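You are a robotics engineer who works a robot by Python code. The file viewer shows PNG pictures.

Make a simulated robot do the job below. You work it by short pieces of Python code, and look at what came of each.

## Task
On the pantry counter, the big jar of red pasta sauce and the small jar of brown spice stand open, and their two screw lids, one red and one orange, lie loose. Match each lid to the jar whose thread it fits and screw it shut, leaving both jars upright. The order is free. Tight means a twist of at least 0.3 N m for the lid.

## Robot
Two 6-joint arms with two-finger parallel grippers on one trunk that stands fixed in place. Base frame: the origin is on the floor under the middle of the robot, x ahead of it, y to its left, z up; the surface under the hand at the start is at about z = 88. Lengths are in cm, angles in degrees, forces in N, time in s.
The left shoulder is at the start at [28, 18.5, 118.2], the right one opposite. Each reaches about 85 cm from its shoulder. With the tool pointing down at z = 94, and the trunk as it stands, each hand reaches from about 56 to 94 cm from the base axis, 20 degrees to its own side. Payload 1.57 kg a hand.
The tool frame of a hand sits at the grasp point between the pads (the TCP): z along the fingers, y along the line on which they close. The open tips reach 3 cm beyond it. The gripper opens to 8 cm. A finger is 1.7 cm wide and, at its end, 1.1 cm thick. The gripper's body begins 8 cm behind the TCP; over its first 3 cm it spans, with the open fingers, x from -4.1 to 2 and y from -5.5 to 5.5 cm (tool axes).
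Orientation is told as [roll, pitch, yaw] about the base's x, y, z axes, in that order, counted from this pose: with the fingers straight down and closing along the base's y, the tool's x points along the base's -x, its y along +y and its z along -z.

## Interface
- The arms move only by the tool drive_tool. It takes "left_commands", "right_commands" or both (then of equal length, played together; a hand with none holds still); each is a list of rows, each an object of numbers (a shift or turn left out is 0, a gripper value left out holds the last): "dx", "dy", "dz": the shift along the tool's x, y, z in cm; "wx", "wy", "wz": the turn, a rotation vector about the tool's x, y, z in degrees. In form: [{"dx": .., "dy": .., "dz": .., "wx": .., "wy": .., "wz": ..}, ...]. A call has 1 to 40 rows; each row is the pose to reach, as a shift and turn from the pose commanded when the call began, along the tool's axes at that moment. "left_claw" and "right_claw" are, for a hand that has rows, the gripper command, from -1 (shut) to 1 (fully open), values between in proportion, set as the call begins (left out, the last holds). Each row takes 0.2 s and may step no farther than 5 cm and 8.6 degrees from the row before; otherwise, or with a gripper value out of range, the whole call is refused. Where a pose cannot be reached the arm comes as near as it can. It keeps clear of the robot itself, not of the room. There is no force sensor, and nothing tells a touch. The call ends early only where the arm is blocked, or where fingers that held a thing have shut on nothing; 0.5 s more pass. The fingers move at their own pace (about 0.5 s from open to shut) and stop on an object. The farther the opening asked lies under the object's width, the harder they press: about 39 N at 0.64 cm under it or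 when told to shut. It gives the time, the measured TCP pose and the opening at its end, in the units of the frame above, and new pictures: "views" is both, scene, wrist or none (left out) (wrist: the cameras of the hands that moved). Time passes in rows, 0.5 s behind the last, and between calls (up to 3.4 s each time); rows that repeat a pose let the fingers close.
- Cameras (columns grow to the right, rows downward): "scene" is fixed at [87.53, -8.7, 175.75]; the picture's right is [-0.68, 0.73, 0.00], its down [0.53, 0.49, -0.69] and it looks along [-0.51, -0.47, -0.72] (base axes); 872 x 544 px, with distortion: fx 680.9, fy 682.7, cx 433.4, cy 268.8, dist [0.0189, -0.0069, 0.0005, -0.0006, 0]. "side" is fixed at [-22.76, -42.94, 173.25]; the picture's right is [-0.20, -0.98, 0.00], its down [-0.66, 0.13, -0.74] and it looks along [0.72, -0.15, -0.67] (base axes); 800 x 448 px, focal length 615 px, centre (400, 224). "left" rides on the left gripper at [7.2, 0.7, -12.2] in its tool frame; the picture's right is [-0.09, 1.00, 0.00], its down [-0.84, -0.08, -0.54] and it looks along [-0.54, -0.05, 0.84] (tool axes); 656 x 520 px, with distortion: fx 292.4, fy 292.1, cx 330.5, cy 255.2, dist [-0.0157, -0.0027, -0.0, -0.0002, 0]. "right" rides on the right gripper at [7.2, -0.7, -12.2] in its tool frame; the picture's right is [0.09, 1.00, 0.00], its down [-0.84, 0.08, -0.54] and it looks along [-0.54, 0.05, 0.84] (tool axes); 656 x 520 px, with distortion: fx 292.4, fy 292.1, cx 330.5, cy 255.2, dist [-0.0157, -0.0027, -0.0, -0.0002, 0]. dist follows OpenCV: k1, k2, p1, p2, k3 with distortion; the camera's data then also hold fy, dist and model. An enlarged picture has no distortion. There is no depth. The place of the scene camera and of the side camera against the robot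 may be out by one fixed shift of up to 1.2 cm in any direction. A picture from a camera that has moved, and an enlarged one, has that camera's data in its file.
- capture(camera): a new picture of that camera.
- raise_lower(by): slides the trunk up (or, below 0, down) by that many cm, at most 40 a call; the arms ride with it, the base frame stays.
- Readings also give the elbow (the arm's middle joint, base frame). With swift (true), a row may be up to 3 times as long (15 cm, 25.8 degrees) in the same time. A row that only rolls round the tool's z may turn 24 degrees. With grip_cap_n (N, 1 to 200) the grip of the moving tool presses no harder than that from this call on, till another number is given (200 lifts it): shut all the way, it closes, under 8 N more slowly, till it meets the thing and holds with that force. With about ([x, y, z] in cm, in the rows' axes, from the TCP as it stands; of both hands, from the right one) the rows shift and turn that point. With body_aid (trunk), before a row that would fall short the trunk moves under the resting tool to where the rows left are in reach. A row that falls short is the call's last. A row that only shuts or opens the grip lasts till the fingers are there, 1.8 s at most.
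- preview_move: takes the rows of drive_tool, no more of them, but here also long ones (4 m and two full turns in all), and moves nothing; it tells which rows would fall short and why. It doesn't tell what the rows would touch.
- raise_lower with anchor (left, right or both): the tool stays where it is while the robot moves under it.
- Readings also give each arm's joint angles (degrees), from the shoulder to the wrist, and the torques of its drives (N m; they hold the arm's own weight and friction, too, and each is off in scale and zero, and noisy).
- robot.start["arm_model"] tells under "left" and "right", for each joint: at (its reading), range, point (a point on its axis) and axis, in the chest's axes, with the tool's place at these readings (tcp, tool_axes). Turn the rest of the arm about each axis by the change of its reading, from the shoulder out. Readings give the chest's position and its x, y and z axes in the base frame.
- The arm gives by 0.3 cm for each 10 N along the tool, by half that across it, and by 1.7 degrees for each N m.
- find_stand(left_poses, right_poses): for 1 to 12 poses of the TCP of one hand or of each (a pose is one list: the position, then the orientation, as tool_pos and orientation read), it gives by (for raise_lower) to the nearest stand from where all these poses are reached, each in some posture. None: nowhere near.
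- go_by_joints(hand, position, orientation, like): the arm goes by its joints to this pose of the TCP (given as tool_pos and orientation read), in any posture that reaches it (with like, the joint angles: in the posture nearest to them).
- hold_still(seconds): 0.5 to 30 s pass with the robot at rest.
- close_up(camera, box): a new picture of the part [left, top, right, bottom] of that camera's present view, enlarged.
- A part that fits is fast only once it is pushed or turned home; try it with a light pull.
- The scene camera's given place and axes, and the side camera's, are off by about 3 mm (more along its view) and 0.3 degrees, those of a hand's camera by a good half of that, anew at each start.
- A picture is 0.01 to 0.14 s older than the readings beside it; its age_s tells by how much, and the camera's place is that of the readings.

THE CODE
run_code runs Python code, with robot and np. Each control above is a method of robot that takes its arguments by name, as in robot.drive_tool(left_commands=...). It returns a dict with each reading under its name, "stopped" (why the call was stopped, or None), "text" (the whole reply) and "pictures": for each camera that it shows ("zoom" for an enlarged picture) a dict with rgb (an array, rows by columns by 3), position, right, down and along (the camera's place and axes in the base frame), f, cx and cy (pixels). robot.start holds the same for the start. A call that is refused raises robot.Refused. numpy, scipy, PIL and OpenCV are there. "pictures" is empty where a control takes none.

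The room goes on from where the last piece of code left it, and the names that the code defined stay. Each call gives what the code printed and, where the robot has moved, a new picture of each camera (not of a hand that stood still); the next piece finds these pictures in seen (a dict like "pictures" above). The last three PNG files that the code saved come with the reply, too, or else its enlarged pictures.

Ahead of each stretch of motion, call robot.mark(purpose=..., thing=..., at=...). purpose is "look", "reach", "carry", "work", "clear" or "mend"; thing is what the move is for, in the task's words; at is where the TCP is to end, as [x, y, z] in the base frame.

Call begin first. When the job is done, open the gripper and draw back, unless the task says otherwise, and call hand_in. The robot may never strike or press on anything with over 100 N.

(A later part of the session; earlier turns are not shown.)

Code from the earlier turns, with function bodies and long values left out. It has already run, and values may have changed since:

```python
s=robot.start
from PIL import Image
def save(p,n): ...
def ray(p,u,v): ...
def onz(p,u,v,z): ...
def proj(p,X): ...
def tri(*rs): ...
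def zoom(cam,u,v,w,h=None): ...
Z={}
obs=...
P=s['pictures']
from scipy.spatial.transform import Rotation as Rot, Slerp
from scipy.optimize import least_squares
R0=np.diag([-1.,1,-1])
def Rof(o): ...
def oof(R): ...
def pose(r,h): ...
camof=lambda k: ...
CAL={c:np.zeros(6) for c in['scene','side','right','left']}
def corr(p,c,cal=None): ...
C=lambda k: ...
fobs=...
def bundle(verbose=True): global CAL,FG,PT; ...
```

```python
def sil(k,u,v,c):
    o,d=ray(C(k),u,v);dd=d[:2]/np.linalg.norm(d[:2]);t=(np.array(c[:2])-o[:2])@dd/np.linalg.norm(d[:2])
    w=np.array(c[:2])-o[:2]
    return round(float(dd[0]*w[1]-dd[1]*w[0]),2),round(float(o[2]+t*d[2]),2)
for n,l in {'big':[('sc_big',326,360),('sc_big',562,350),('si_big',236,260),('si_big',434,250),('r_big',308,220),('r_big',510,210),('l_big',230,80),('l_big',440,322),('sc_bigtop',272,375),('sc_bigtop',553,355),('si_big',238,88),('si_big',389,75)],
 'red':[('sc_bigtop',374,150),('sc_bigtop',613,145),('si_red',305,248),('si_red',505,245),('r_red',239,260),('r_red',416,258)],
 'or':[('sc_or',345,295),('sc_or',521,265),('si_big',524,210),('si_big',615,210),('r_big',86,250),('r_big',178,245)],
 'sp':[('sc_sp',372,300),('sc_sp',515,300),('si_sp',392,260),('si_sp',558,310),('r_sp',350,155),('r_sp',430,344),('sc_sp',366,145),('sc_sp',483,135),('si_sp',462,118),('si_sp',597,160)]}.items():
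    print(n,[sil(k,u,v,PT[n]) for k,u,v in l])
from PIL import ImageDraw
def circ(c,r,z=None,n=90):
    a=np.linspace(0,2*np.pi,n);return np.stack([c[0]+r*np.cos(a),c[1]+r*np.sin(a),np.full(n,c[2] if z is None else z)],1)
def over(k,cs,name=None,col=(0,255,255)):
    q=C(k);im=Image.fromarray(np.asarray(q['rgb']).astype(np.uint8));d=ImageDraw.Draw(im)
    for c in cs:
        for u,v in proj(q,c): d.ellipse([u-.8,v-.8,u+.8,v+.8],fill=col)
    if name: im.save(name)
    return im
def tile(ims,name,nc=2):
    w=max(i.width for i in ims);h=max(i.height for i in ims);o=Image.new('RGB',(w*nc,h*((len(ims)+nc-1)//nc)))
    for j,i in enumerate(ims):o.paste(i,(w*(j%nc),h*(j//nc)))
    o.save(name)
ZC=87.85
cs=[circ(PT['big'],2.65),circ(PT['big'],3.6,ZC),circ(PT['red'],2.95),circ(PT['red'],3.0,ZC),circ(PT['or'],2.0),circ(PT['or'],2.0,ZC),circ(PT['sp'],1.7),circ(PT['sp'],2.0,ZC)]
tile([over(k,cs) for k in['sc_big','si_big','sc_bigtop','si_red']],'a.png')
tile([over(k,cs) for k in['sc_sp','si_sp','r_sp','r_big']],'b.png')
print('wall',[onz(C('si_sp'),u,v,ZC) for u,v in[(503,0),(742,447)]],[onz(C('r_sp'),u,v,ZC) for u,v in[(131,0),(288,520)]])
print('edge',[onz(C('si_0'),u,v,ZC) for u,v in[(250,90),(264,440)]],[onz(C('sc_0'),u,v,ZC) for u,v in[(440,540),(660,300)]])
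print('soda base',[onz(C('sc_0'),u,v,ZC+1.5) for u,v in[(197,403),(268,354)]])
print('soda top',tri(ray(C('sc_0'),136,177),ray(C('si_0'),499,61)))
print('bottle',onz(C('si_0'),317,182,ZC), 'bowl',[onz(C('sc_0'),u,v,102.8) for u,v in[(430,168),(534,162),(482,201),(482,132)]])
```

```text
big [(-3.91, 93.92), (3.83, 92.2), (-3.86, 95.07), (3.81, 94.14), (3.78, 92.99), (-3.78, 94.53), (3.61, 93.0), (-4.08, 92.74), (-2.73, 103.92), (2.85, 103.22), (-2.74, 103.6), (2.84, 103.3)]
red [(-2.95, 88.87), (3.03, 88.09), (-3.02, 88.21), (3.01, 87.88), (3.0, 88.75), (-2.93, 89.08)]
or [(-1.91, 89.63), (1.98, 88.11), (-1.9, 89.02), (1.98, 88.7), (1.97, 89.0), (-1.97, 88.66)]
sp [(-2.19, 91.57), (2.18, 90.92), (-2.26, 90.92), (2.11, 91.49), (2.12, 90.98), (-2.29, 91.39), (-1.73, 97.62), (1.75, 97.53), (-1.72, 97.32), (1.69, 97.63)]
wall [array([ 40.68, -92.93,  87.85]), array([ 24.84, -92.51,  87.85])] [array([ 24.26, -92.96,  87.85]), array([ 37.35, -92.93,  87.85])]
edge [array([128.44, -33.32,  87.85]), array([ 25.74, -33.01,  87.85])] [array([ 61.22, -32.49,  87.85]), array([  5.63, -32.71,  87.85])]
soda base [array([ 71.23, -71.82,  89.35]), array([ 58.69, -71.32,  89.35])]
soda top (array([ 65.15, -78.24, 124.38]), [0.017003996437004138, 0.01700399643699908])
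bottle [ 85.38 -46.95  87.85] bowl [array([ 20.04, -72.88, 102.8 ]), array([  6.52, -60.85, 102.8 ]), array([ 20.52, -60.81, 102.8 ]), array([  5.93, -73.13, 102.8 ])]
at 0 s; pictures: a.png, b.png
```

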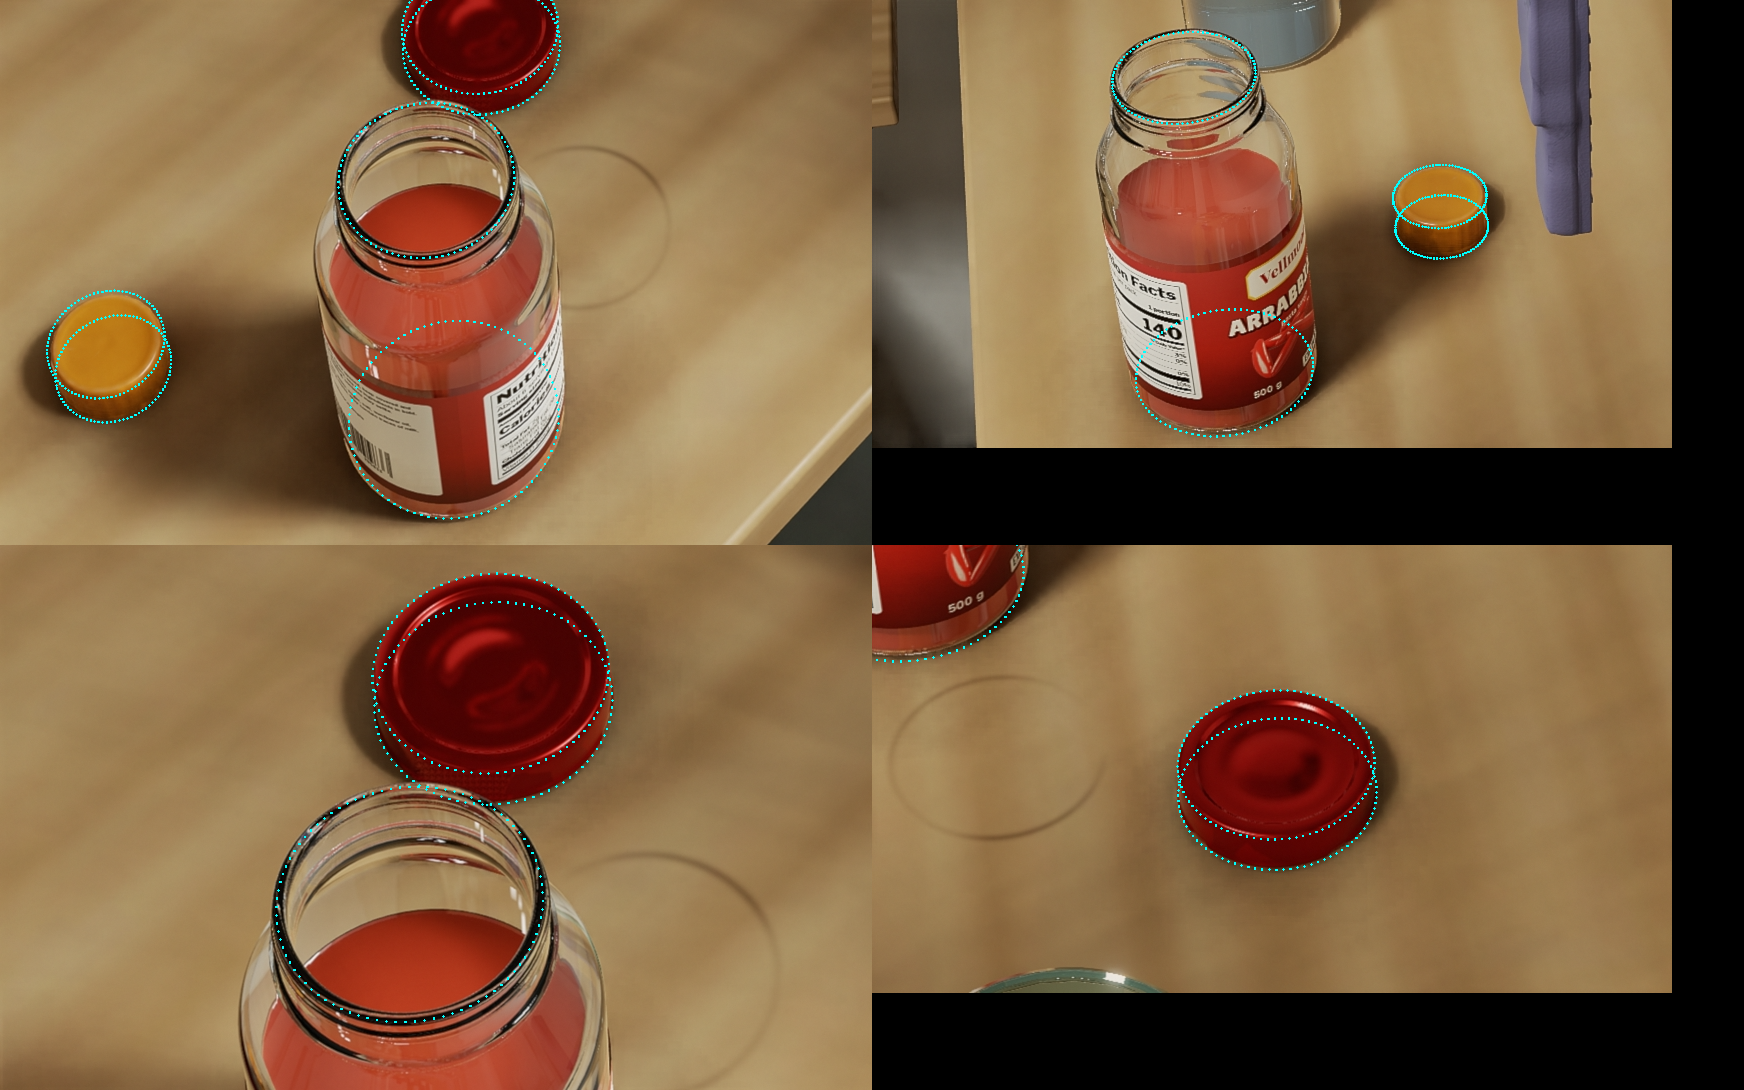

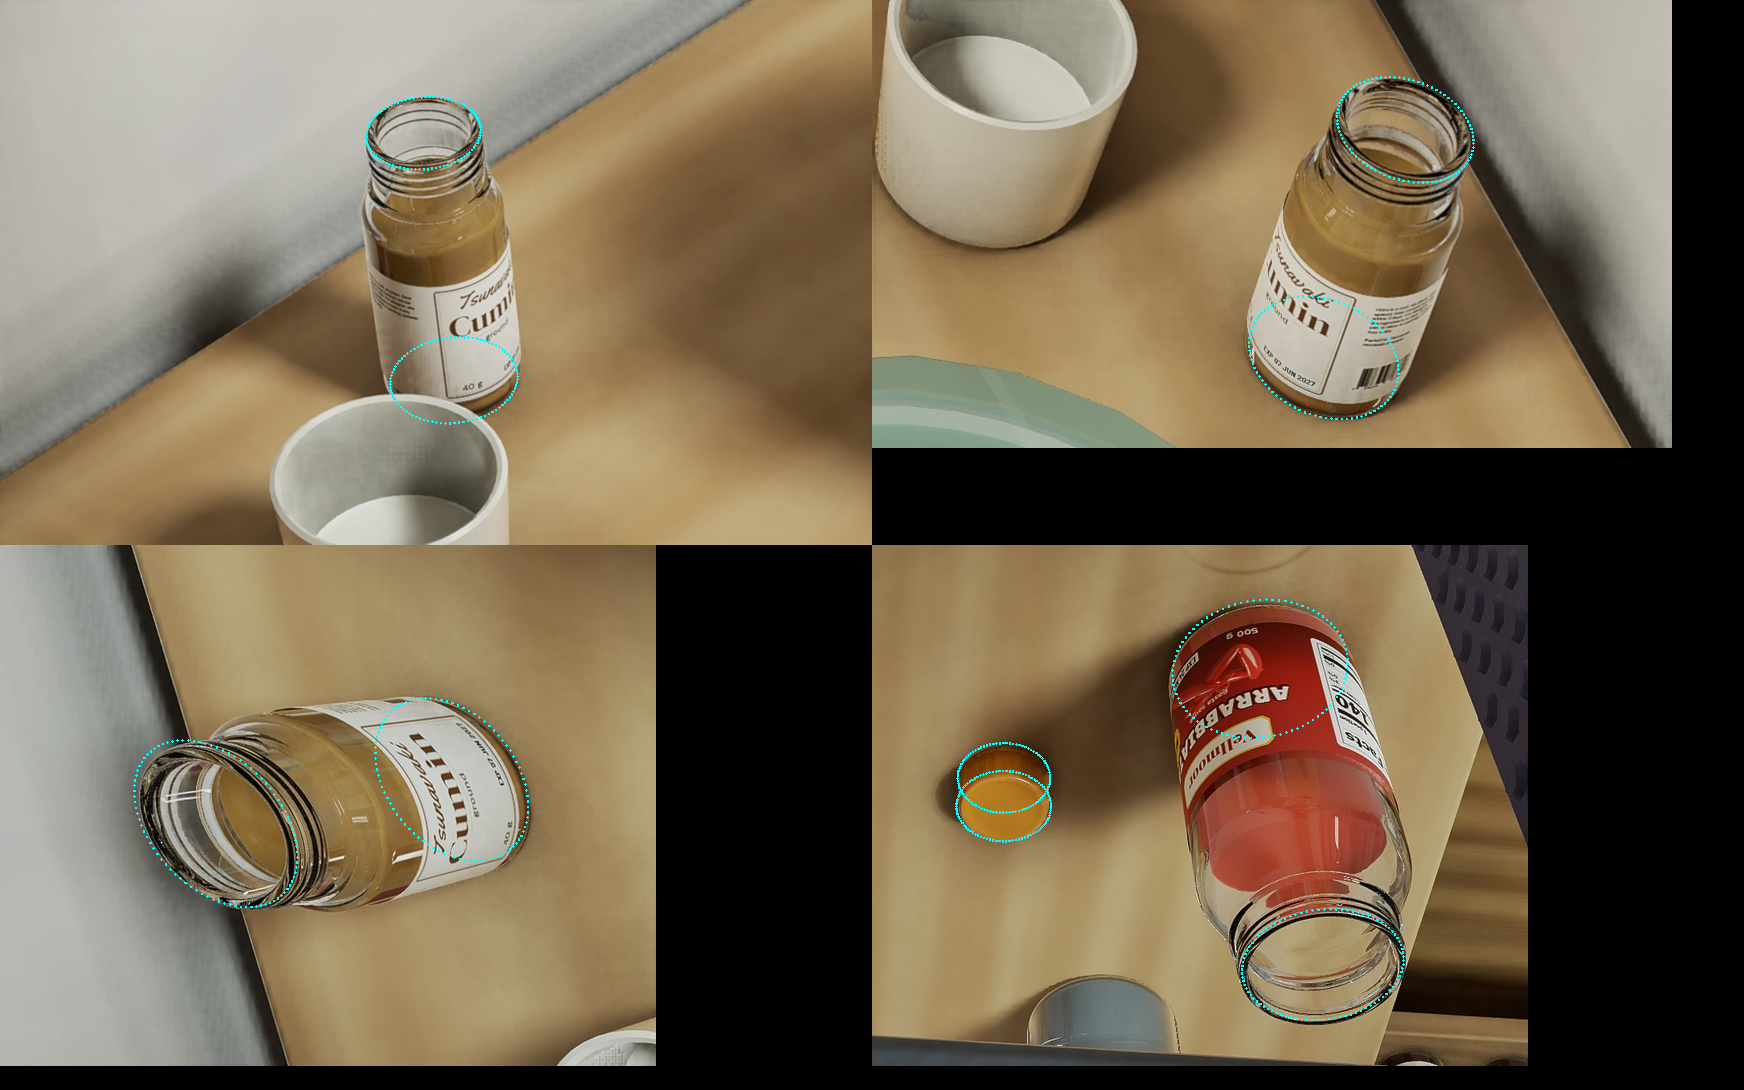

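```python
AM=s['arm_model'];CH=np.array(s['chest position'])
def fk(h,q,ch=None,pts=False):
    m=AM[h];ch=CH if ch is None else ch
    R=np.eye(3);t=np.zeros(3);ps=[]
    for i in range(7):
        a=np.array(m['axis'][i]);p=np.array(m['point'][i]);ps.append(R@p+t+ch)
        if i==2: continue
        Ri=Rot.from_rotvec(a/np.linalg.norm(a)*np.radians(q[i]-m['at'][i])).as_matrix()
        t=t+R@(p-Ri@p);R=R@Ri
    o=(R@np.array(m['tcp'])+t+ch,R@np.array(m['tool_axes']).T)
    return o+(np.array(ps),) if pts else o
def ik(h,p,R,q0,ch=None):
    idx=[0,1,3,4,5,6]
    def f(x):
        q=np.zeros(7);q[idx]=x;a,B=fk(h,q,ch)
        return np.r_[a-p,20*Rot.from_matrix(B@R.T).as_rotvec()]
    o=least_squares(f,np.array(q0,float)[idx]);q=np.zeros(7);q[idx]=o.x
    return q,np.linalg.norm(o.fun)
def Rside(az,dn,up=True):
    a,d=np.radians([az,dn]);z=np.array([np.cos(a)*np.cos(d),np.sin(a)*np.cos(d),-np.sin(d)])
    x=np.array([np.cos(a)*np.sin(d),np.sin(a)*np.sin(d),np.cos(d)])*(1 if up else -1)
    return np.stack([x,np.cross(z,x),z],1)
Rdown=lambda yaw:Rof([0,0,yaw])
for p in([61.24,-43.13,97.5],[48,-50,93],[73,-40,93]):
  for az in(-40,-50,-75,-80,-90,-95):
    q,e=ik('left',np.array(p),Rside(az,10),[-60,70,80,0,-50,0,0][:2]+[0,80,0,-50,170]);print(p,az,q,round(e,2),fk('left',q,pts=True)[2][[3,5]].ravel())
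for up in(True,False):
  for az in(-70,-90,-110):
    for p in([29.08,-86.05,94],[48,-50,94]):
        q,e=ik('right',np.array(p),Rside(az,60,up),[80,60,0,60,0,30,-170 if up else 0]);print(up,az,p,q,round(e,2))
print('platform',tri(ray(C('sc_0'),612,358),ray(C('r_0'),548,208)),tri(ray(C('sc_0'),612,358),ray(C('si_0'),196,309)))
```

```text
[61.24, -43.13, 97.5] -40 [-71.08  72.28   0.    77.54  38.37 -54.95 161.52] 0.0 [ 38.52 -12.13 124.81  44.26 -28.89 101.41]
[61.24, -43.13, 97.5] -50 [-66.98  70.56   0.    82.52  20.69 -54.46 170.66] 0.0 [ 40.6  -11.11 125.78  46.99 -26.16 101.4 ]
[61.24, -43.13, 97.5] -75 [-55.66  70.77   0.    81.92 -23.63 -54.5  190.77] 0.0 [ 46.18  -8.08 125.66  55.5  -21.73 101.4 ]
[61.24, -43.13, 97.5] -80 [-53.58  71.57   0.    79.56 -32.48 -54.7  195.27] 0.0 [ 47.19  -7.49 125.21  57.38 -21.31 101.4 ]
[61.24, -43.13, 97.5] -90 [-49.91  74.12   0.    72.45 -49.95 -55.95 205.35] 0.0 [ 48.99  -6.43 123.77  61.23 -20.97 101.4 ]
[61.24, -43.13, 97.5] -95 [-48.37  75.95   0.    67.56 -58.4  -57.2  210.95] 0.0 [ 49.76  -5.97 122.72  63.16 -21.05 101.4 ]
[48, -50, 93] -40 [-86.83  85.73   0.    54.67  60.37 -55.71 145.76] 0.0 [ 29.84 -14.49 117.1   31.02 -35.76  96.91]
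[48, -50, 93] -50 [-83.65  81.67   0.    65.4   42.58 -53.74 158.07] 0.0 [ 31.67 -14.33 119.43  33.75 -33.03  96.91]
[48, -50, 93] -75 [-73.17  78.41   0.    74.8   -2.26 -53.22 181.04] 0.0 [ 37.54 -13.   121.32  42.26 -28.6   96.9 ]
[48, -50, 93] -80 [-70.93  78.61   0.    74.2  -11.18 -53.21 185.17] 0.0 [ 38.77 -12.61 121.2   44.14 -28.18  96.9 ]
[48, -50, 93] -90 [-66.68  79.87   0.    70.5  -29.12 -53.27 194.15] 0.0 [ 41.07 -11.78 120.48  47.99 -27.84  96.9 ]
[48, -50, 93] -95 [-64.73  80.98   0.    67.33 -38.13 -53.52 199.23] 0.0 [ 42.1  -11.35 119.83  49.92 -27.92  96.9 ]
[73, -40, 93] -40 [-57.67  82.45   0.    63.29  23.8  -47.79 166.66] 0.0 [ 45.68  -9.42 118.99  56.02 -25.76  96.9 ]
[73, -40, 93] -50 [-53.49  81.43   0.    66.08   4.65 -47.58 177.46] 0.0 [ 47.66  -8.04 119.58  58.75 -23.03  96.9 ]
[73, -40, 93] -75 [-43.39  85.11   0.    56.26 -43.36 -48.76 205.8 ] 0.0 [ 52.03  -4.2  117.45  67.26 -18.6   96.9 ]
[73, -40, 93] -80 [-41.72  87.29   0.    50.76 -53.06 -49.76 212.86] 0.0 [ 52.64  -3.46 116.2   69.15 -18.18  96.9 ]
[73, -40, 93] -90 [-38.93  95.48   0.    31.32 -73.18 -53.16 231.1 ] 0.0 [ 53.2   -1.84 111.52  73.   -17.84  96.9 ]
[73, -40, 93] -95 [-38.04 103.54   0.    13.11 -83.91 -55.13 244.41] 0.51 [ 52.52  -0.67 107.04  74.28 -17.7   97.14]
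True -70 [29.08, -86.05, 94] [  92.79   66.51    0.     60.16   24.78   27.53 -222.27] 0.0
True -70 [48, -50, 94] [  52.37   36.34    0.    142.59   18.21  -28.97 -180.67] 0.0
True -90 [29.08, -86.05, 94] [  88.92   65.04    0.     63.44   -1.48   21.54 -177.69] 0.0
True -90 [48, -50, 94] [  45.38   37.08    0.    138.47   50.68  -26.99 -186.89] 0.0
True -110 [29.08, -86.05, 94] [  85.07   66.8     0.     59.48  -26.13   28.6  -134.78] 0.0
True -110 [48, -50, 94] [ 41.28  38.71   0.   131.6  -94.07  27.85 -19.63] 0.0
False -70 [29.08, -86.05, 94] [ 92.79  66.5    0.    60.18  24.79  27.51 -42.28] 0.0
False -70 [48, -50, 94] [ 52.36  36.34   0.   142.6   18.21 -28.98  -0.66] 0.0
False -90 [29.08, -86.05, 94] [88.91 65.04  0.   63.45 -1.49 21.53  2.32] 0.0
False -90 [48, -50, 94] [ 45.37  37.09   0.   138.47  50.69 -26.99  -6.89] 0.0
False -110 [29.08, -86.05, 94] [ 85.07  66.8    0.    59.49 -26.13  28.6   45.23] 0.0
False -110 [48, -50, 94] [ 41.27  38.7    0.   131.63  85.91 -27.84 -19.59] 0.0
platform (array([ 34.42, -27.57, 104.96]), [0.001077618483895001, 0.0010776184838815878]) (array([ 36.11, -26.97, 107.21]), [0.012628548052988135, 0.012628548052984221])
at 0 s; pictures: none, as the robot has not moved
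```

```python
CMD={h:[pose(s,h)[0],Rdown(0)] for h in('left','right')}
LAST=s
def rows_of(h,poses):
    p0,Rc=CMD[h];out=[]
    for p,R in poses:
        d=Rc.T@(np.array(p)-p0);w=Rot.from_matrix(Rc.T@R).as_rotvec(degrees=True)
        out.append(dict(zip(('dx','dy','dz','wx','wy','wz'),[round(float(v),4) for v in np.r_[d,w]])))
    return out
def steps(h,poses):
    ps=[CMD[h]]+list(poses)
    return max(np.linalg.norm(np.array(a[0])-b[0]) for a,b in zip(ps,ps[1:])),max(np.degrees(Rot.from_matrix(a[1].T@b[1]).magnitude()) for a,b in zip(ps,ps[1:]))
def ease(n,a=0.25):
    t=(np.arange(n)+.5)/n;v=np.minimum(1,np.minimum(t,1-t)/a);return np.cumsum(v)/v.sum()
def show(r):
    print('t',r['time_s'],'stopped',r['stopped'],'chest z',r['chest position'][2])
    for h in('left','right'):
        p,R=pose(r,h)
        print(h,p,r[h+'_orientation'],'gap',r[h+'_finger_gap'],'err',p-CMD[h][0],Rot.from_matrix(R@CMD[h][1].T).as_rotvec(degrees=True))
        print('   q',r[h+'_joint angles'],'tq',r[h+'_joint torques'])
def drive(L=None,Rr=None,quiet=False,**kw):
    global LAST
    a={}
    if L is not None and Rr is not None:
        n=max(len(L),len(Rr));L=list(L)+[L[-1]]*(n-len(L));Rr=list(Rr)+[Rr[-1]]*(n-len(Rr))
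    if L is not None:a['left_commands']=rows_of('left',L)
    if Rr is not None:a['right_commands']=rows_of('right',Rr)
    r=robot.drive_tool(**a,**kw)
    if L is not None:CMD['left']=[np.array(L[-1][0],float),L[-1][1]]
    if Rr is not None:CMD['right']=[np.array(Rr[-1][0],float),Rr[-1][1]]
    LAST=r
    if not quiet:show(r)
    if r['stopped']: print(r['text']); raise RuntimeError('stopped')
    return r
def prev(L=None,Rr=None):
    a={}
    if L is not None:a['left_commands']=rows_of('left',L)
    if Rr is not None:a['right_commands']=rows_of('right',Rr)
    print(robot.preview_move(**a)['text'])
def qs(h,poses,q=None):
    q=np.array(LAST[h+'_joint angles']) if q is None else q;o=[]
    for p,R in poses:
        q,e=ik(h,np.array(p),R,q,np.array(LAST['chest position']));o.append(np.r_[q,e])
    return np.array(o)
BIG=np.array([61.15,-43.12]);RL=Rside(-82,10)
pL=np.r_[BIG,97.0]-9.0*RL[:,2]
qa=ik('left',*CMD['left'],s['left_joint angles'])[0];qb=ik('left',pL,RL,[-53,70,0,80,-35,-55,-162])[0];print(qa,qb)
n=30
Lp=[fk('left',qa+(qb-qa)*t) for t in ease(n,.15)]
for p,R in Lp[::3]:print(p,R[:,2],R[:,0])
print(steps('left',Lp))
prev(L=Lp+[(np.r_[BIG,97.0],RL),(pL,RL),(np.array([48,-41,94.6]),Rside(-88,10)),(np.array([48.5,-50,93]),Rside(-88,10))],
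     Rr=[(np.array([50,-53,100.]),Rdown(108))]*n+[(np.r_[BIG,106],Rdown(128)),(np.r_[BIG,116],Rdown(100)),(np.array([29,-86,95.]),Rside(-89,65,False)),(np.array([48.5,-50,95.]),Rside(-57,65,False))])
```

```text
[-39.21  17.95   0.    93.25  -0.    68.8   39.21] [ -47.     63.66    0.    100.8   -37.71  -67.45 -170.42]
[ 60.71  -8.13 118.47] [ 0.01 -0.   -1.  ] [-1.    0.02 -0.01]
[ 63.45  -9.82 116.14] [ 0.1  -0.03 -0.99] [-0.95  0.28 -0.11]
[ 67.69 -13.09 112.4 ] [ 0.26 -0.11 -0.96] [-0.67  0.69 -0.26]
[ 70.81 -16.72 109.16] [ 0.38 -0.22 -0.9 ] [-0.19  0.93 -0.31]
[ 72.53 -20.63 106.35] [ 0.46 -0.35 -0.81] [ 0.33  0.92 -0.21]
[ 72.68 -24.62 103.92] [ 0.49 -0.5  -0.71] [0.74 0.68 0.03]
[ 71.24 -28.36 101.86] [ 0.46 -0.66 -0.6 ] [0.89 0.31 0.34]
[ 68.34 -31.46 100.22] [ 0.38 -0.8  -0.47] [ 0.76 -0.03  0.65]
[ 64.29 -33.55  99.08] [ 0.26 -0.91 -0.32] [ 0.41 -0.2   0.89]
[ 60.64 -34.3   98.61] [ 0.16 -0.97 -0.2 ] [ 0.09 -0.19  0.98]
(np.float64(2.2684390294237073), np.float64(10.577642918132856))
left hand would fall short: row 20, 21, 22, 23, 24, 25, 26, 27, 28, 29, 30, 31 (row 20: joint 4 at its end (1 is at the shoulder); short by 0.9 cm and 218.0 degrees; another posture of the arm reaches the last pose; with body_aid the robot looks for a place from which the rows are in reach)
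right hand would fall short: row 34 (row 34: joint 4 at its end (1 is at the shoulder); short by 9.9 cm and 8.0 degrees; another posture of the arm reaches the last pose; with body_aid the robot looks for a place from which the rows are in reach)
at 0 s; pictures: scene, side
```

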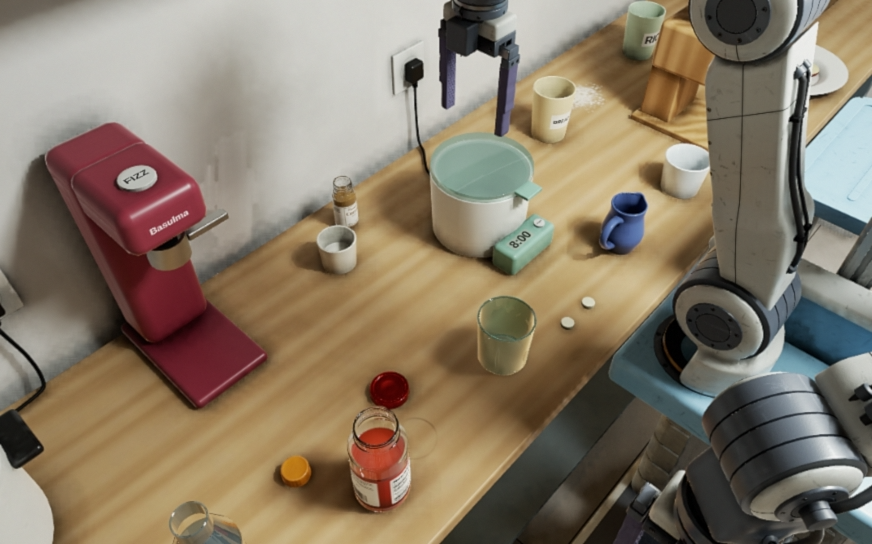

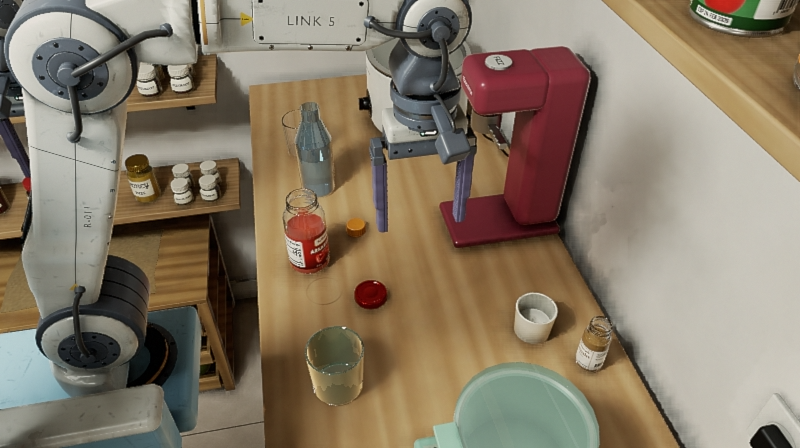

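```python
def rows_of(h,poses):
    p0,Rc=CMD[h];out=[];wp=np.zeros(3)
    for p,R in poses:
        d=Rc.T@(np.array(p)-p0);w=Rot.from_matrix(Rc.T@R).as_rotvec(degrees=True)
        m=np.linalg.norm(w)
        if m>1e-6:
            w=min([w/m*(m+360*k) for k in(-2,-1,0,1)],key=lambda c:np.linalg.norm(c-wp))
        wp=w
        out.append(dict(zip(('dx','dy','dz','wx','wy','wz'),[round(float(v),4) for v in np.r_[d,w]])))
    return out
qb=ik('left',pL,RL,[-47,63,0,100,143,67,10])[0];print(qb)
n=24
Lp=[fk('left',qa+(qb-qa)*t) for t in ease(n,.15)]
for p,R in Lp[::3]:print(p,R[:,2],R[:,0])
print(steps('left',Lp),rows_of('left',Lp)[-1])
prev(L=Lp+[(np.r_[BIG,97.0],RL),(pL,RL),(np.array([48,-41,94.6]),Rside(-88,10)),(np.array([48.5,-50,93]),Rside(-88,10))],
     Rr=[(np.array([50,-53,100.]),Rdown(108))]*n+[(np.r_[BIG,106],Rdown(128)),(np.r_[BIG,116],Rdown(100)),(np.array([48.5,-50,110.]),Rdown(100)),(np.array([48.5,-50,99.]),Rdown(100))])
for dz in(0,-8,-15):
  ch=CH+[0,0,dz]
  for dn in (70,65):
    print(dz,dn,ik('right',np.array([29,-86,95.]),Rside(-89,dn,False),[89,65,0,60,0,30,0],ch),ik('right',np.array([48.5,-52,95.]),Rside(-58.5,dn,False),[57,40,0,130,0,-10,0],ch))
prev(Rr=[(np.array([29,-80,105.]),Rside(-89,67,False)),(np.array([29,-86,95.]),Rside(-89,67,False)),(np.array([29,-84,105.]),Rside(-89,67,False))]+[(p,Rside(np.degrees(np.arctan2(p[1]+18.5,p[0]-28)),67,False)) for p in np.linspace([29,-84,105.],[48.5,-52,105],15)]+[(np.array([48.5,-52,95.]),Rside(-58.5,67,False))])
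```

```text
[-46.99  63.66   0.   100.79 142.28  67.45   9.59]
[ 60.26  -8.31 118.38] [-0.01 -0.01 -1.  ] [-1.   -0.    0.01]
[ 56.39 -12.66 115.3 ] [-0.22 -0.14 -0.97] [-0.97 -0.02  0.23]
[ 51.78 -18.79 112.73] [-0.46 -0.33 -0.82] [-0.86 -0.05  0.5 ]
[ 49.18 -24.56 111.47] [-0.58 -0.53 -0.62] [-0.7  -0.07  0.71]
[ 49.05 -29.59 110.36] [-0.56 -0.72 -0.41] [-0.51 -0.09  0.86]
[ 51.24 -33.35 108.31] [-0.41 -0.88 -0.24] [-0.32 -0.11  0.94]
[ 55.09 -35.19 104.59] [-0.17 -0.97 -0.16] [-0.14 -0.14  0.98]
[ 59.09 -34.72  99.74] [ 0.08 -0.98 -0.16] [-0.   -0.17  0.99]
(np.float64(2.9796292141889675), np.float64(6.783457409081252)) {'dx': 0.6035, 'dy': -26.323, 'dz': 20.0672, 'wx': 67.1447, 'wy': 58.368, 'wz': -80.0199}
every row is in reach
0 70 (array([89.18, 70.3 ,  0.  , 46.12,  0.08, 43.59, -0.23]), np.float64(9.997751072007555e-12)) (array([ 58.56,  33.62,   0.  , 132.54,  -0.23,  -6.15,   0.17]), np.float64(5.781467645870684e-12))
0 65 (array([89.19, 66.4 ,  0.  , 56.2 ,  0.14, 32.41, -0.29]), np.float64(1.7263494378276455e-10)) (array([ 58.57,  33.88,   0.  , 136.26,  -0.12, -15.13,   0.06]), np.float64(2.7908555817683015e-12))
-8 70 (array([89.18, 63.47,  0.  , 44.38,  0.07, 52.16, -0.22]), np.float64(1.6729113926783216e-14)) (array([ 58.56,  19.64,   0.  , 131.49,   0.15,   8.88,  -0.21]), np.float64(2.859047557175476e-09))
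-8 65 (array([89.19, 58.9 ,  0.  , 55.36,  0.11, 40.75, -0.26]), np.float64(2.0518985476604e-11)) (array([ 58.57,  18.84,   0.  , 135.58,   3.07,   0.58,  -3.13]), np.float64(3.0265660048315317e-10))
-15 70 (array([89.18, 60.98,  0.  , 35.75,  0.06, 63.28, -0.2 ]), np.float64(2.5127322212730895e-09)) (array([ 58.56,   9.73,   0.  , 127.13,   0.06,  23.14,  -0.11]), np.float64(9.11372100561728e-09))
-15 65 (array([89.18, 54.79,  0.  , 49.69,  0.1 , 50.53, -0.23]), np.float64(4.76737639237563e-14)) (array([ 58.57,   8.06,   0.  , 131.41,   0.11,  15.54,  -0.17]), np.float64(1.9316191304555967e-12))
every row is in reach
at 0 s; pictures: scene, side
```

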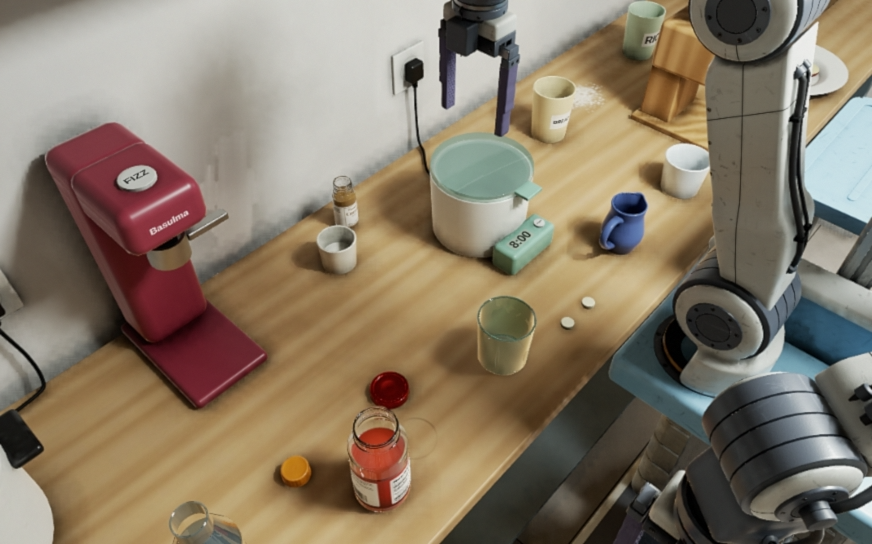

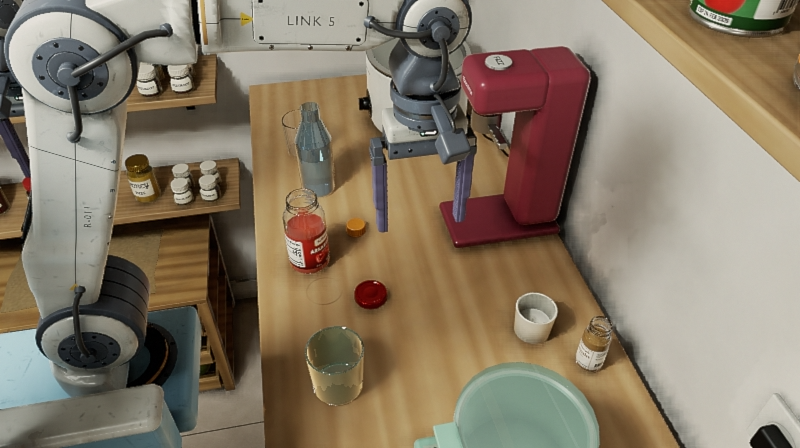

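```python
def line(h,p,R,n,start=None,a=.25,ts=None):
    p0,Ra=start if start is not None else CMD[h]
    w=Rot.from_matrix(Ra.T@R).as_rotvec()
    return [(p0+(np.array(p)-p0)*t,Ra@Rot.from_rotvec(w*t).as_matrix()) for t in (ease(n,a) if ts is None else ts)]
n=21
ts=ease(n,.18)
Lj=[fk('left',qa+(qb-qa)*t) for t in ts]
Ls=line('left',pL,RL,n,a=.18)
print(qs('left',Ls)[::2])
Lp=[(a[0],b[1]) for a,b in zip(Ls,Lj)];Lp[-1]=(pL,RL)
print(qs('left',Lp)[::2],steps('left',Lp))
```

```text
[[-39.06  18.24   0.    93.14   0.73  68.65  39.41   0.  ]
 [-37.92  20.49   0.    92.5    6.66  67.19  40.85   0.  ]
 [-36.07  24.32   0.    92.64  17.97  63.53  42.5    0.  ]
 [-34.62  28.14   0.    94.31  30.93  58.78  42.19   0.  ]
 [-33.84  32.12   0.    97.01  46.02  53.96  38.99   0.  ]
 [-33.93  36.62   0.   100.11  63.96  50.46  32.42   0.  ]
 [-35.1   41.94   0.   102.84  84.36  49.88  23.4    0.  ]
 [-37.55  48.23   0.   104.42 105.1   53.15  14.82   0.  ]
 [-41.4   55.41   0.   104.06 124.12  59.59   9.8    0.  ]
 [-45.46  61.56   0.   101.93 137.86  65.55   9.17   0.  ]
 [-46.99  63.66   0.   100.79 142.28  67.45   9.59   0.  ]]
[[-38.88  18.5    0.    92.76   1.08  69.15  38.6    0.  ]
 [-36.46  22.97   0.    89.07   9.41  72.02  34.51   0.  ]
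 [-32.91  31.22   0.    83.66  23.28  76.8   29.94   0.  ]
 [-30.38  39.29   0.    80.4   36.81  79.95  27.78   0.  ]
 [-29.    46.27   0.    80.01  50.24  80.63  26.56   0.  ]
 [-28.84  51.89   0.    82.47  64.29  79.09  24.84   0.  ]
 [-30.12  56.18   0.    87.13  79.76  76.26  21.81   0.  ]
 [-33.24  59.38   0.    92.81  97.51  73.31  17.51   0.  ]
 [-38.65  61.76   0.    97.98 117.99  70.84  13.04   0.  ]
 [-44.69  63.23   0.   100.48 136.    68.54  10.32   0.  ]
 [-46.99  63.66   0.   100.79 142.28  67.45   9.59   0.  ]] (np.float64(1.9210577383060923), np.float64(8.011635645254074))
at 0 s; pictures: none, as the robot has not moved
```

```python
n=19
Ls=line('left',pL,RL,n,a=.2);Rs=line('right',[50.07,-53.15,96.5],Rdown(108),n,a=.2)
print(steps('left',Ls),steps('right',Rs));prev(Ls,Rs)
robot.mark(purpose='reach',thing='red lid (right hand) and the big jar of pasta sauce (left hand)',at=[50.07,-53.15,91.2])
r1=drive(Ls,Rs)
```

```text
(np.float64(2.1764672199263306), np.float64(7.866894019680976)) (np.float64(2.485309461747636), np.float64(7.100346020761255))
every row is in reach
t 4.3 stopped None chest z 118.17
left [ 59.89 -34.27  98.55] [-0.4, 80.2, 97.5] gap 8.01 err [-0.03  0.07 -0.01] [-0.19 -0.1  -0.11]
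   q [-47.1, 63.7, 0.0, 100.8, 142.5, 67.6, 9.4] tq [-0.63, -15.97, 0.62, -4.55, 0.22, 0.77, 0.11]
right [ 50.11 -53.13  96.32] [0.2, 0.2, 107.9] gap 8.01 err [ 0.04  0.02 -0.18] [-0.25  0.13 -0.1 ]
   q [57.4, 37.5, 0.0, 111.4, -0.3, 30.8, -165.0] tq [-0.29, -11.8, 0.22, -3.25, 0.15, -0.03, -0.11]
at 4 s; pictures: scene, right, left, side
```

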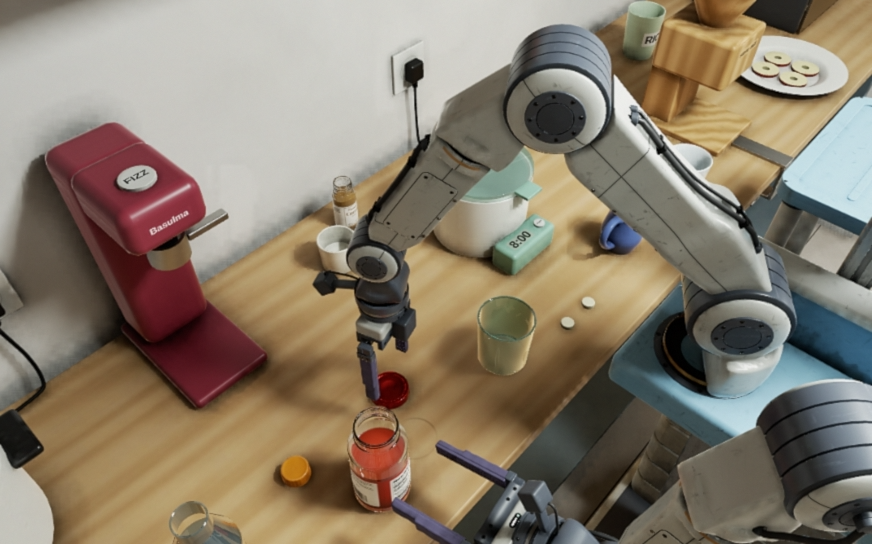

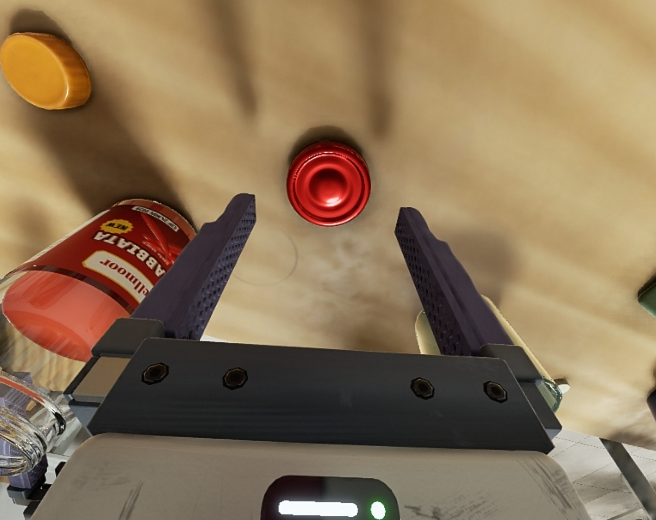

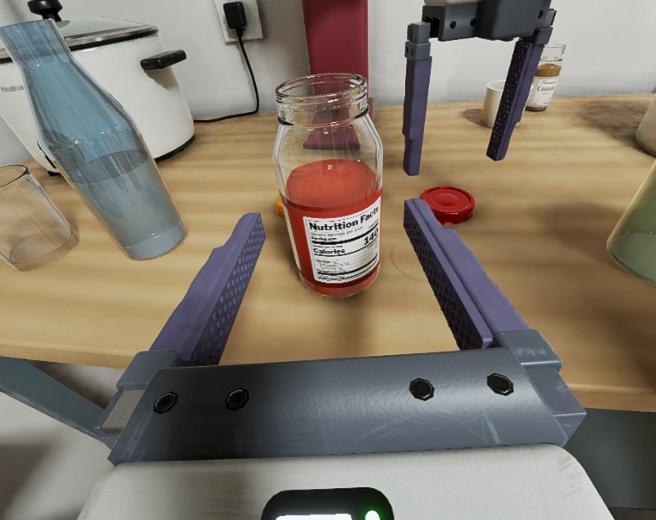

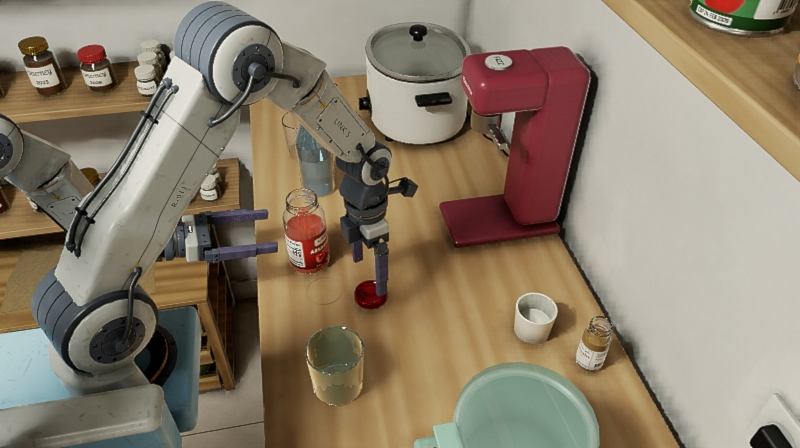

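```python
Z['r_red2']=zoom('right',328,183,130);Z['r_or2']=zoom('right',55,70,130)
Z['l_top2']=zoom('left',322,110,130);Z['l_body2']=zoom('left',332,235,170);Z['l_red2']=zoom('left',452,185,130)
cs=[circ(PT['big'],2.7),circ(PT['big'],3.83,96.5),circ(PT['big'],3.83,90),circ(PT['red'],2.95),circ(PT['red'],3.0,ZC),circ(PT['or'],1.93),circ(PT['or'],1.95,ZC)]
def tips(r,h):
    p,R=pose(r,h);return np.array([p+R@[a*FG[0],b*(FG[1]-4+r[h+'_finger_gap']/2),FG[2]] for a in np.linspace(-1,1,7) for b in(-1,1)])
cs.append(tips(r1,'right'))
tile([over(k,cs) for k in['r_red2','r_or2']],'a.png')
tile([over(k,cs) for k in['l_top2','l_body2']],'b.png');over('l_red2',cs,'c.png')
```

```text
at 4 s; pictures: a.png, b.png, c.png
```

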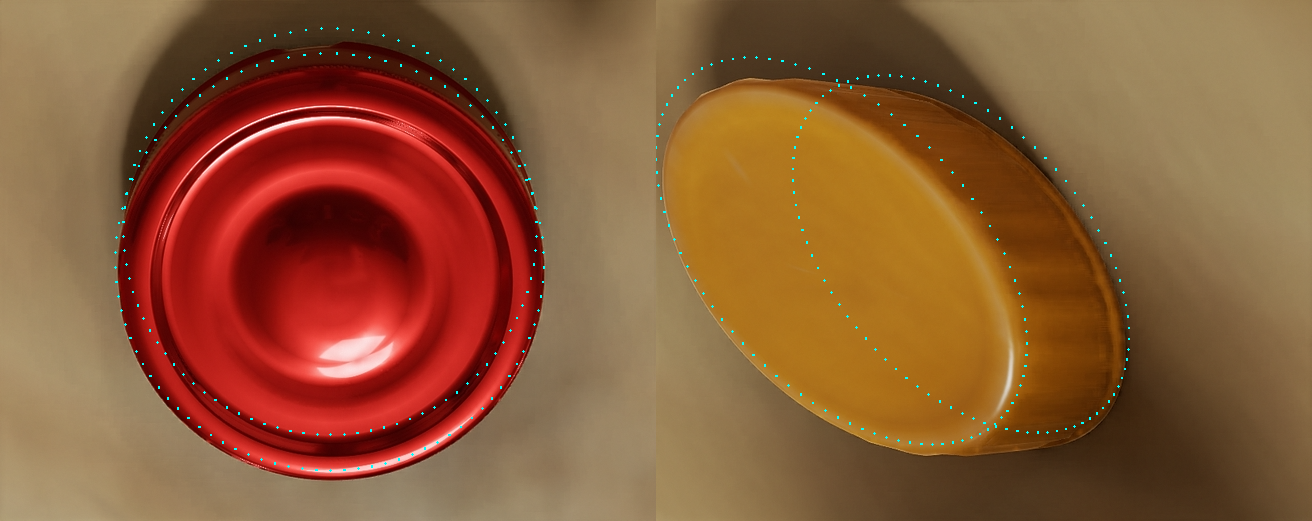

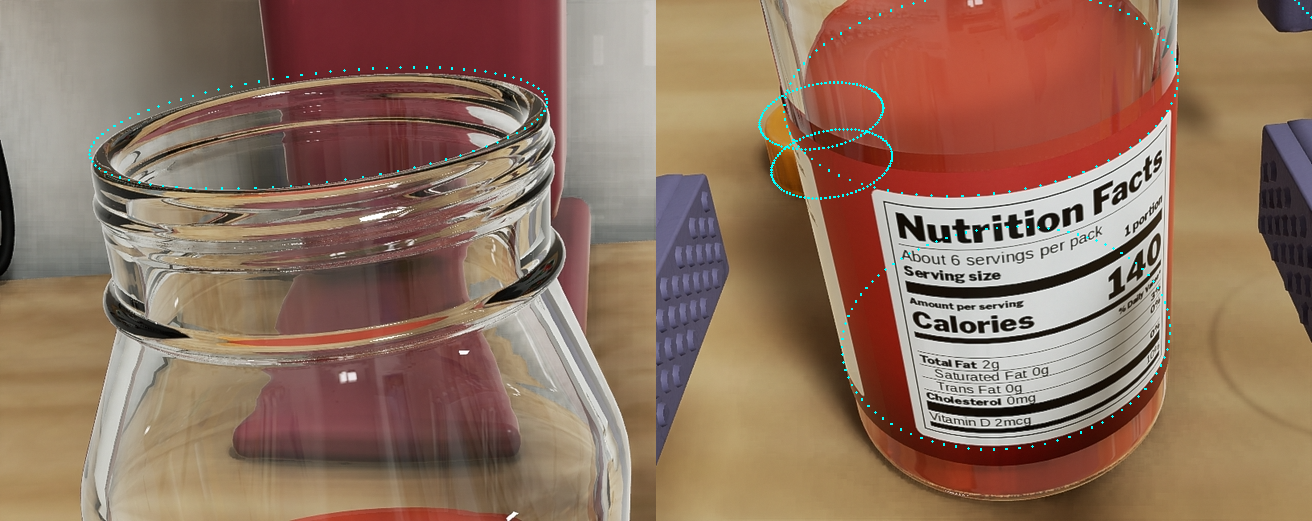

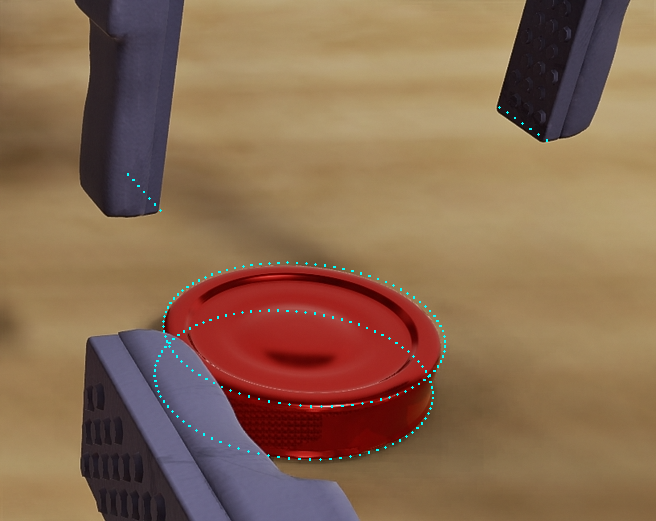

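```python
def ctr(k,c,r,u,v):
    # observed ellipse centre -> picture of the true centre
    q=C(k);e=proj(q,circ(c,r));m=(e.min(0)+e.max(0))/2;t=proj(q,c)[0]
    return (k,u+t[0]-m[0],v+t[1]-m[1])
obs['red']+=[ctr('r_red2',PT['red'],2.95,331,274),ctr('l_red2',PT['red'],2.95,303,336)]
obs['big']+=[ctr('l_top2',PT['big'],2.7,320,134)]
obs['or']+=[ctr('r_or2',PT['or'],1.9,186,268)]
obs['lab3']+=[('l_body2',216,189)];obs['lab4']+=[('l_body2',262,430)];obs['lab1']+=[('l_body2',516,108)];obs['lab2']+=[('l_body2',508,360)]
fobs+=[('l_red2',r1,'right',1,1,497,108),('l_red2',r1,'right',-1,1,545,142),('l_red2',r1,'right',-1,-1,159,212)]
bundle()
print([sil('l_body2',u,v,PT['big']) for u,v in[(125,90),(521,80),(185,350),(513,340)]],[sil('l_top2',u,v,PT['big']) for u,v in[(81,500),(631,480),(103,298),(565,250)]])
pl,Rl=pose(r1,'left');print('jar in left tool',Rl.T@(np.r_[PT['big'][:2],97]-pl), RL.T@(np.r_[PT['big'][:2],97]-CMD['left'][0]))
for z in(87.75,87.85,87.95):print(z,proj(C('l_red2'),circ(PT['red'],3.0,z))[:,1].max(),proj(C('r_red2'),circ(PT['red'],3.0,z))[:,1].min(),proj(C('si_red'),circ(PT['red'],3.0,z))[:,1].max())
Z['si_lf']=zoom('side',270,235,133);Z['sc_lf']=zoom('scene',420,485,160)
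cs=[tips(r1,'left'),circ(PT['big'],3.83,96.5)]
over('si_lf',cs,'a.png');over('sc_lf',cs,'b.png');over('l_body2',cs,'c.png')
```

```text
cost 36.91094214287009 83 max 2.866962420031672
{'scene': array([-0.06,  0.1 , -0.12, -0.15,  0.03, -0.24]), 'side': array([ 0.14,  0.06, -0.22, -0.23, -0.06, -0.18]), 'right': array([ 0.13,  0.27,  0.04, -0.15,  0.15, -0.04]), 'left': array([-0.09, -0.02,  0.01, -0.  ,  0.05,  0.13]), 'S': array([-0.04, -0.54, -0.12])} [0.83 4.08 3.1 ]
big [ 61.19 -43.04 103.59] [0.04 0.05 0.04]
red [ 50.03 -53.05  89.2 ] [0.03 0.04 0.05]
or [ 68.01 -52.97  89.68] [0.05 0.04 0.07]
sp [ 29.09 -85.98  97.78] [0.06 0.1  0.13]
ring [ 52.98 -44.94  87.91] [0.04 0.05 0.06]
lab1 [ 57.55 -42.03  96.48] [0.03 0.05 0.05]
lab2 [ 57.5  -42.07  90.27] [0.04 0.05 0.06]
lab3 [ 62.73 -39.44  96.6 ] [0.04 0.09 0.09]
lab4 [ 62.71 -39.48  90.24] [0.04 0.09 0.12]
pill1 [ 20.97 -41.12  88.71] [0.13 0.13 0.27]
pill2 [ 14.93 -41.1   88.6 ] [0.13 0.13 0.29]
cup [ 37.02 -78.97  93.97] [0.12 0.15 0.23]
glass [ 32.89 -45.04  97.15] [0.11 0.1  0.18]
[(-3.79, 97.25), (3.77, 96.55), (-3.84, 90.59), (3.77, 89.83)] [(-3.72, 99.74), (3.74, 99.18), (-2.89, 102.12), (2.87, 102.06)]
jar in left tool [-0.02 -0.08  9.  ] [-0.01 -0.05  8.93]
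87.75 465.84717788993464 37.72681254438669 326.9530976062449
87.85 462.1140127256291 39.236857554776975 324.78417661003255
87.95 458.3646087498131 40.75976557975605 322.61258002840725
at 4 s; pictures: a.png, b.png, c.png
```

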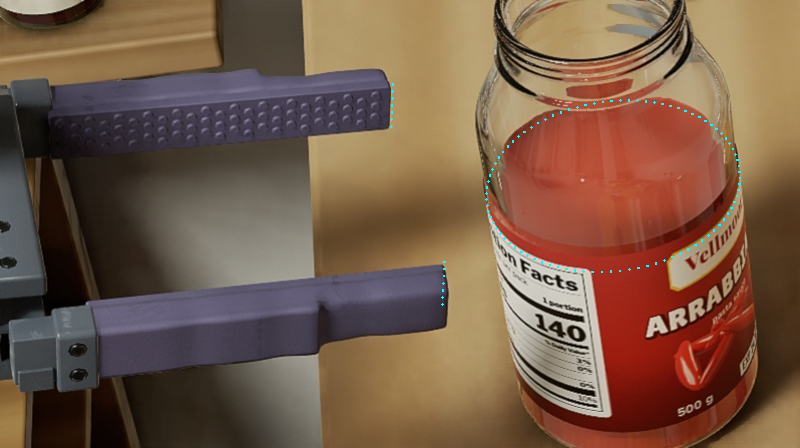

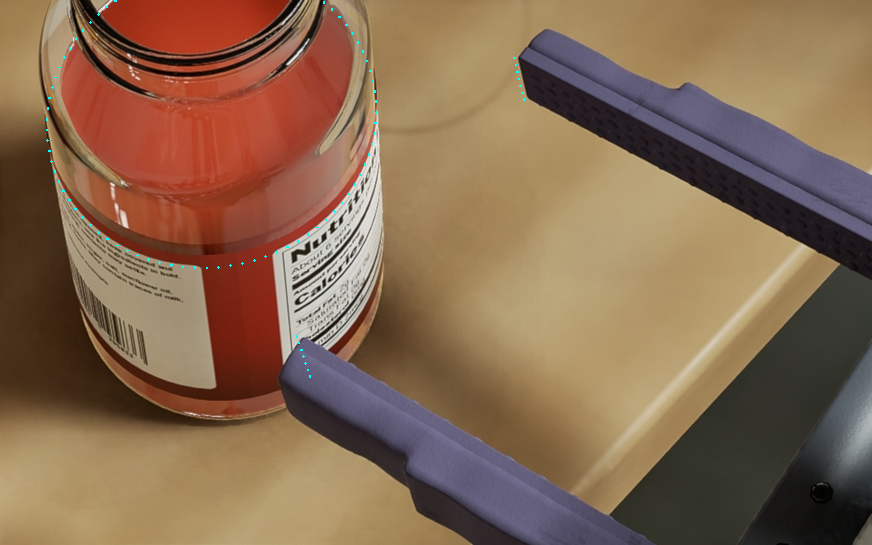

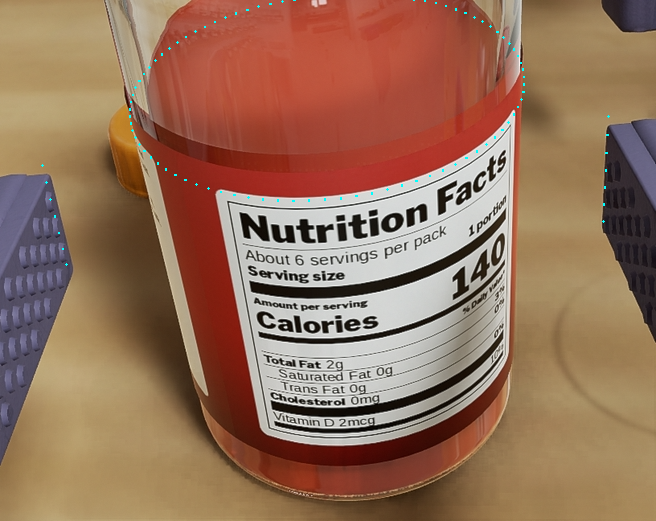

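```python
ZC=87.95
BIG=PT['big'][:2].copy()
n=9
r2=drive(line('left',np.r_[BIG,97.0],RL,n,a=.35),line('right',np.r_[PT['red'][:2],91.38],Rdown(108),n,a=.35))
Z['r_red3']=zoom('right',328,225,200);Z['l_red3']=zoom('left',510,245,150)
cs=[circ(PT['red'],2.95),circ(PT['red'],3.0,ZC),tips(r2,'right')]
over('r_red3',cs,'a.png');over('l_red3',cs,'b.png')
```

```text
t 6.5 stopped None chest z 118.17
left [ 61.13 -43.13  96.97] [-0.5, 80.1, 97.6] gap 8.01 err [-0.06 -0.09 -0.03] [-0.09 -0.1   0.09]
   q [-52.9, 72.6, 0.0, 78.2, 144.5, 55.3, 16.6] tq [-0.6, -18.49, 0.33, -6.38, 0.35, 0.72, 0.02]
right [ 49.88 -52.93  91.23] [0.1, 0.2, 107.9] gap 8.01 err [-0.15  0.12 -0.15] [-0.22  0.03 -0.1 ]
   q [57.4, 44.8, 0.0, 111.2, -0.3, 23.8, -165.0] tq [-0.23, -12.38, 0.28, -2.97, 0.05, -0.05, -0.09]
at 7 s; pictures: scene, right, left, side, a.png, b.png
```

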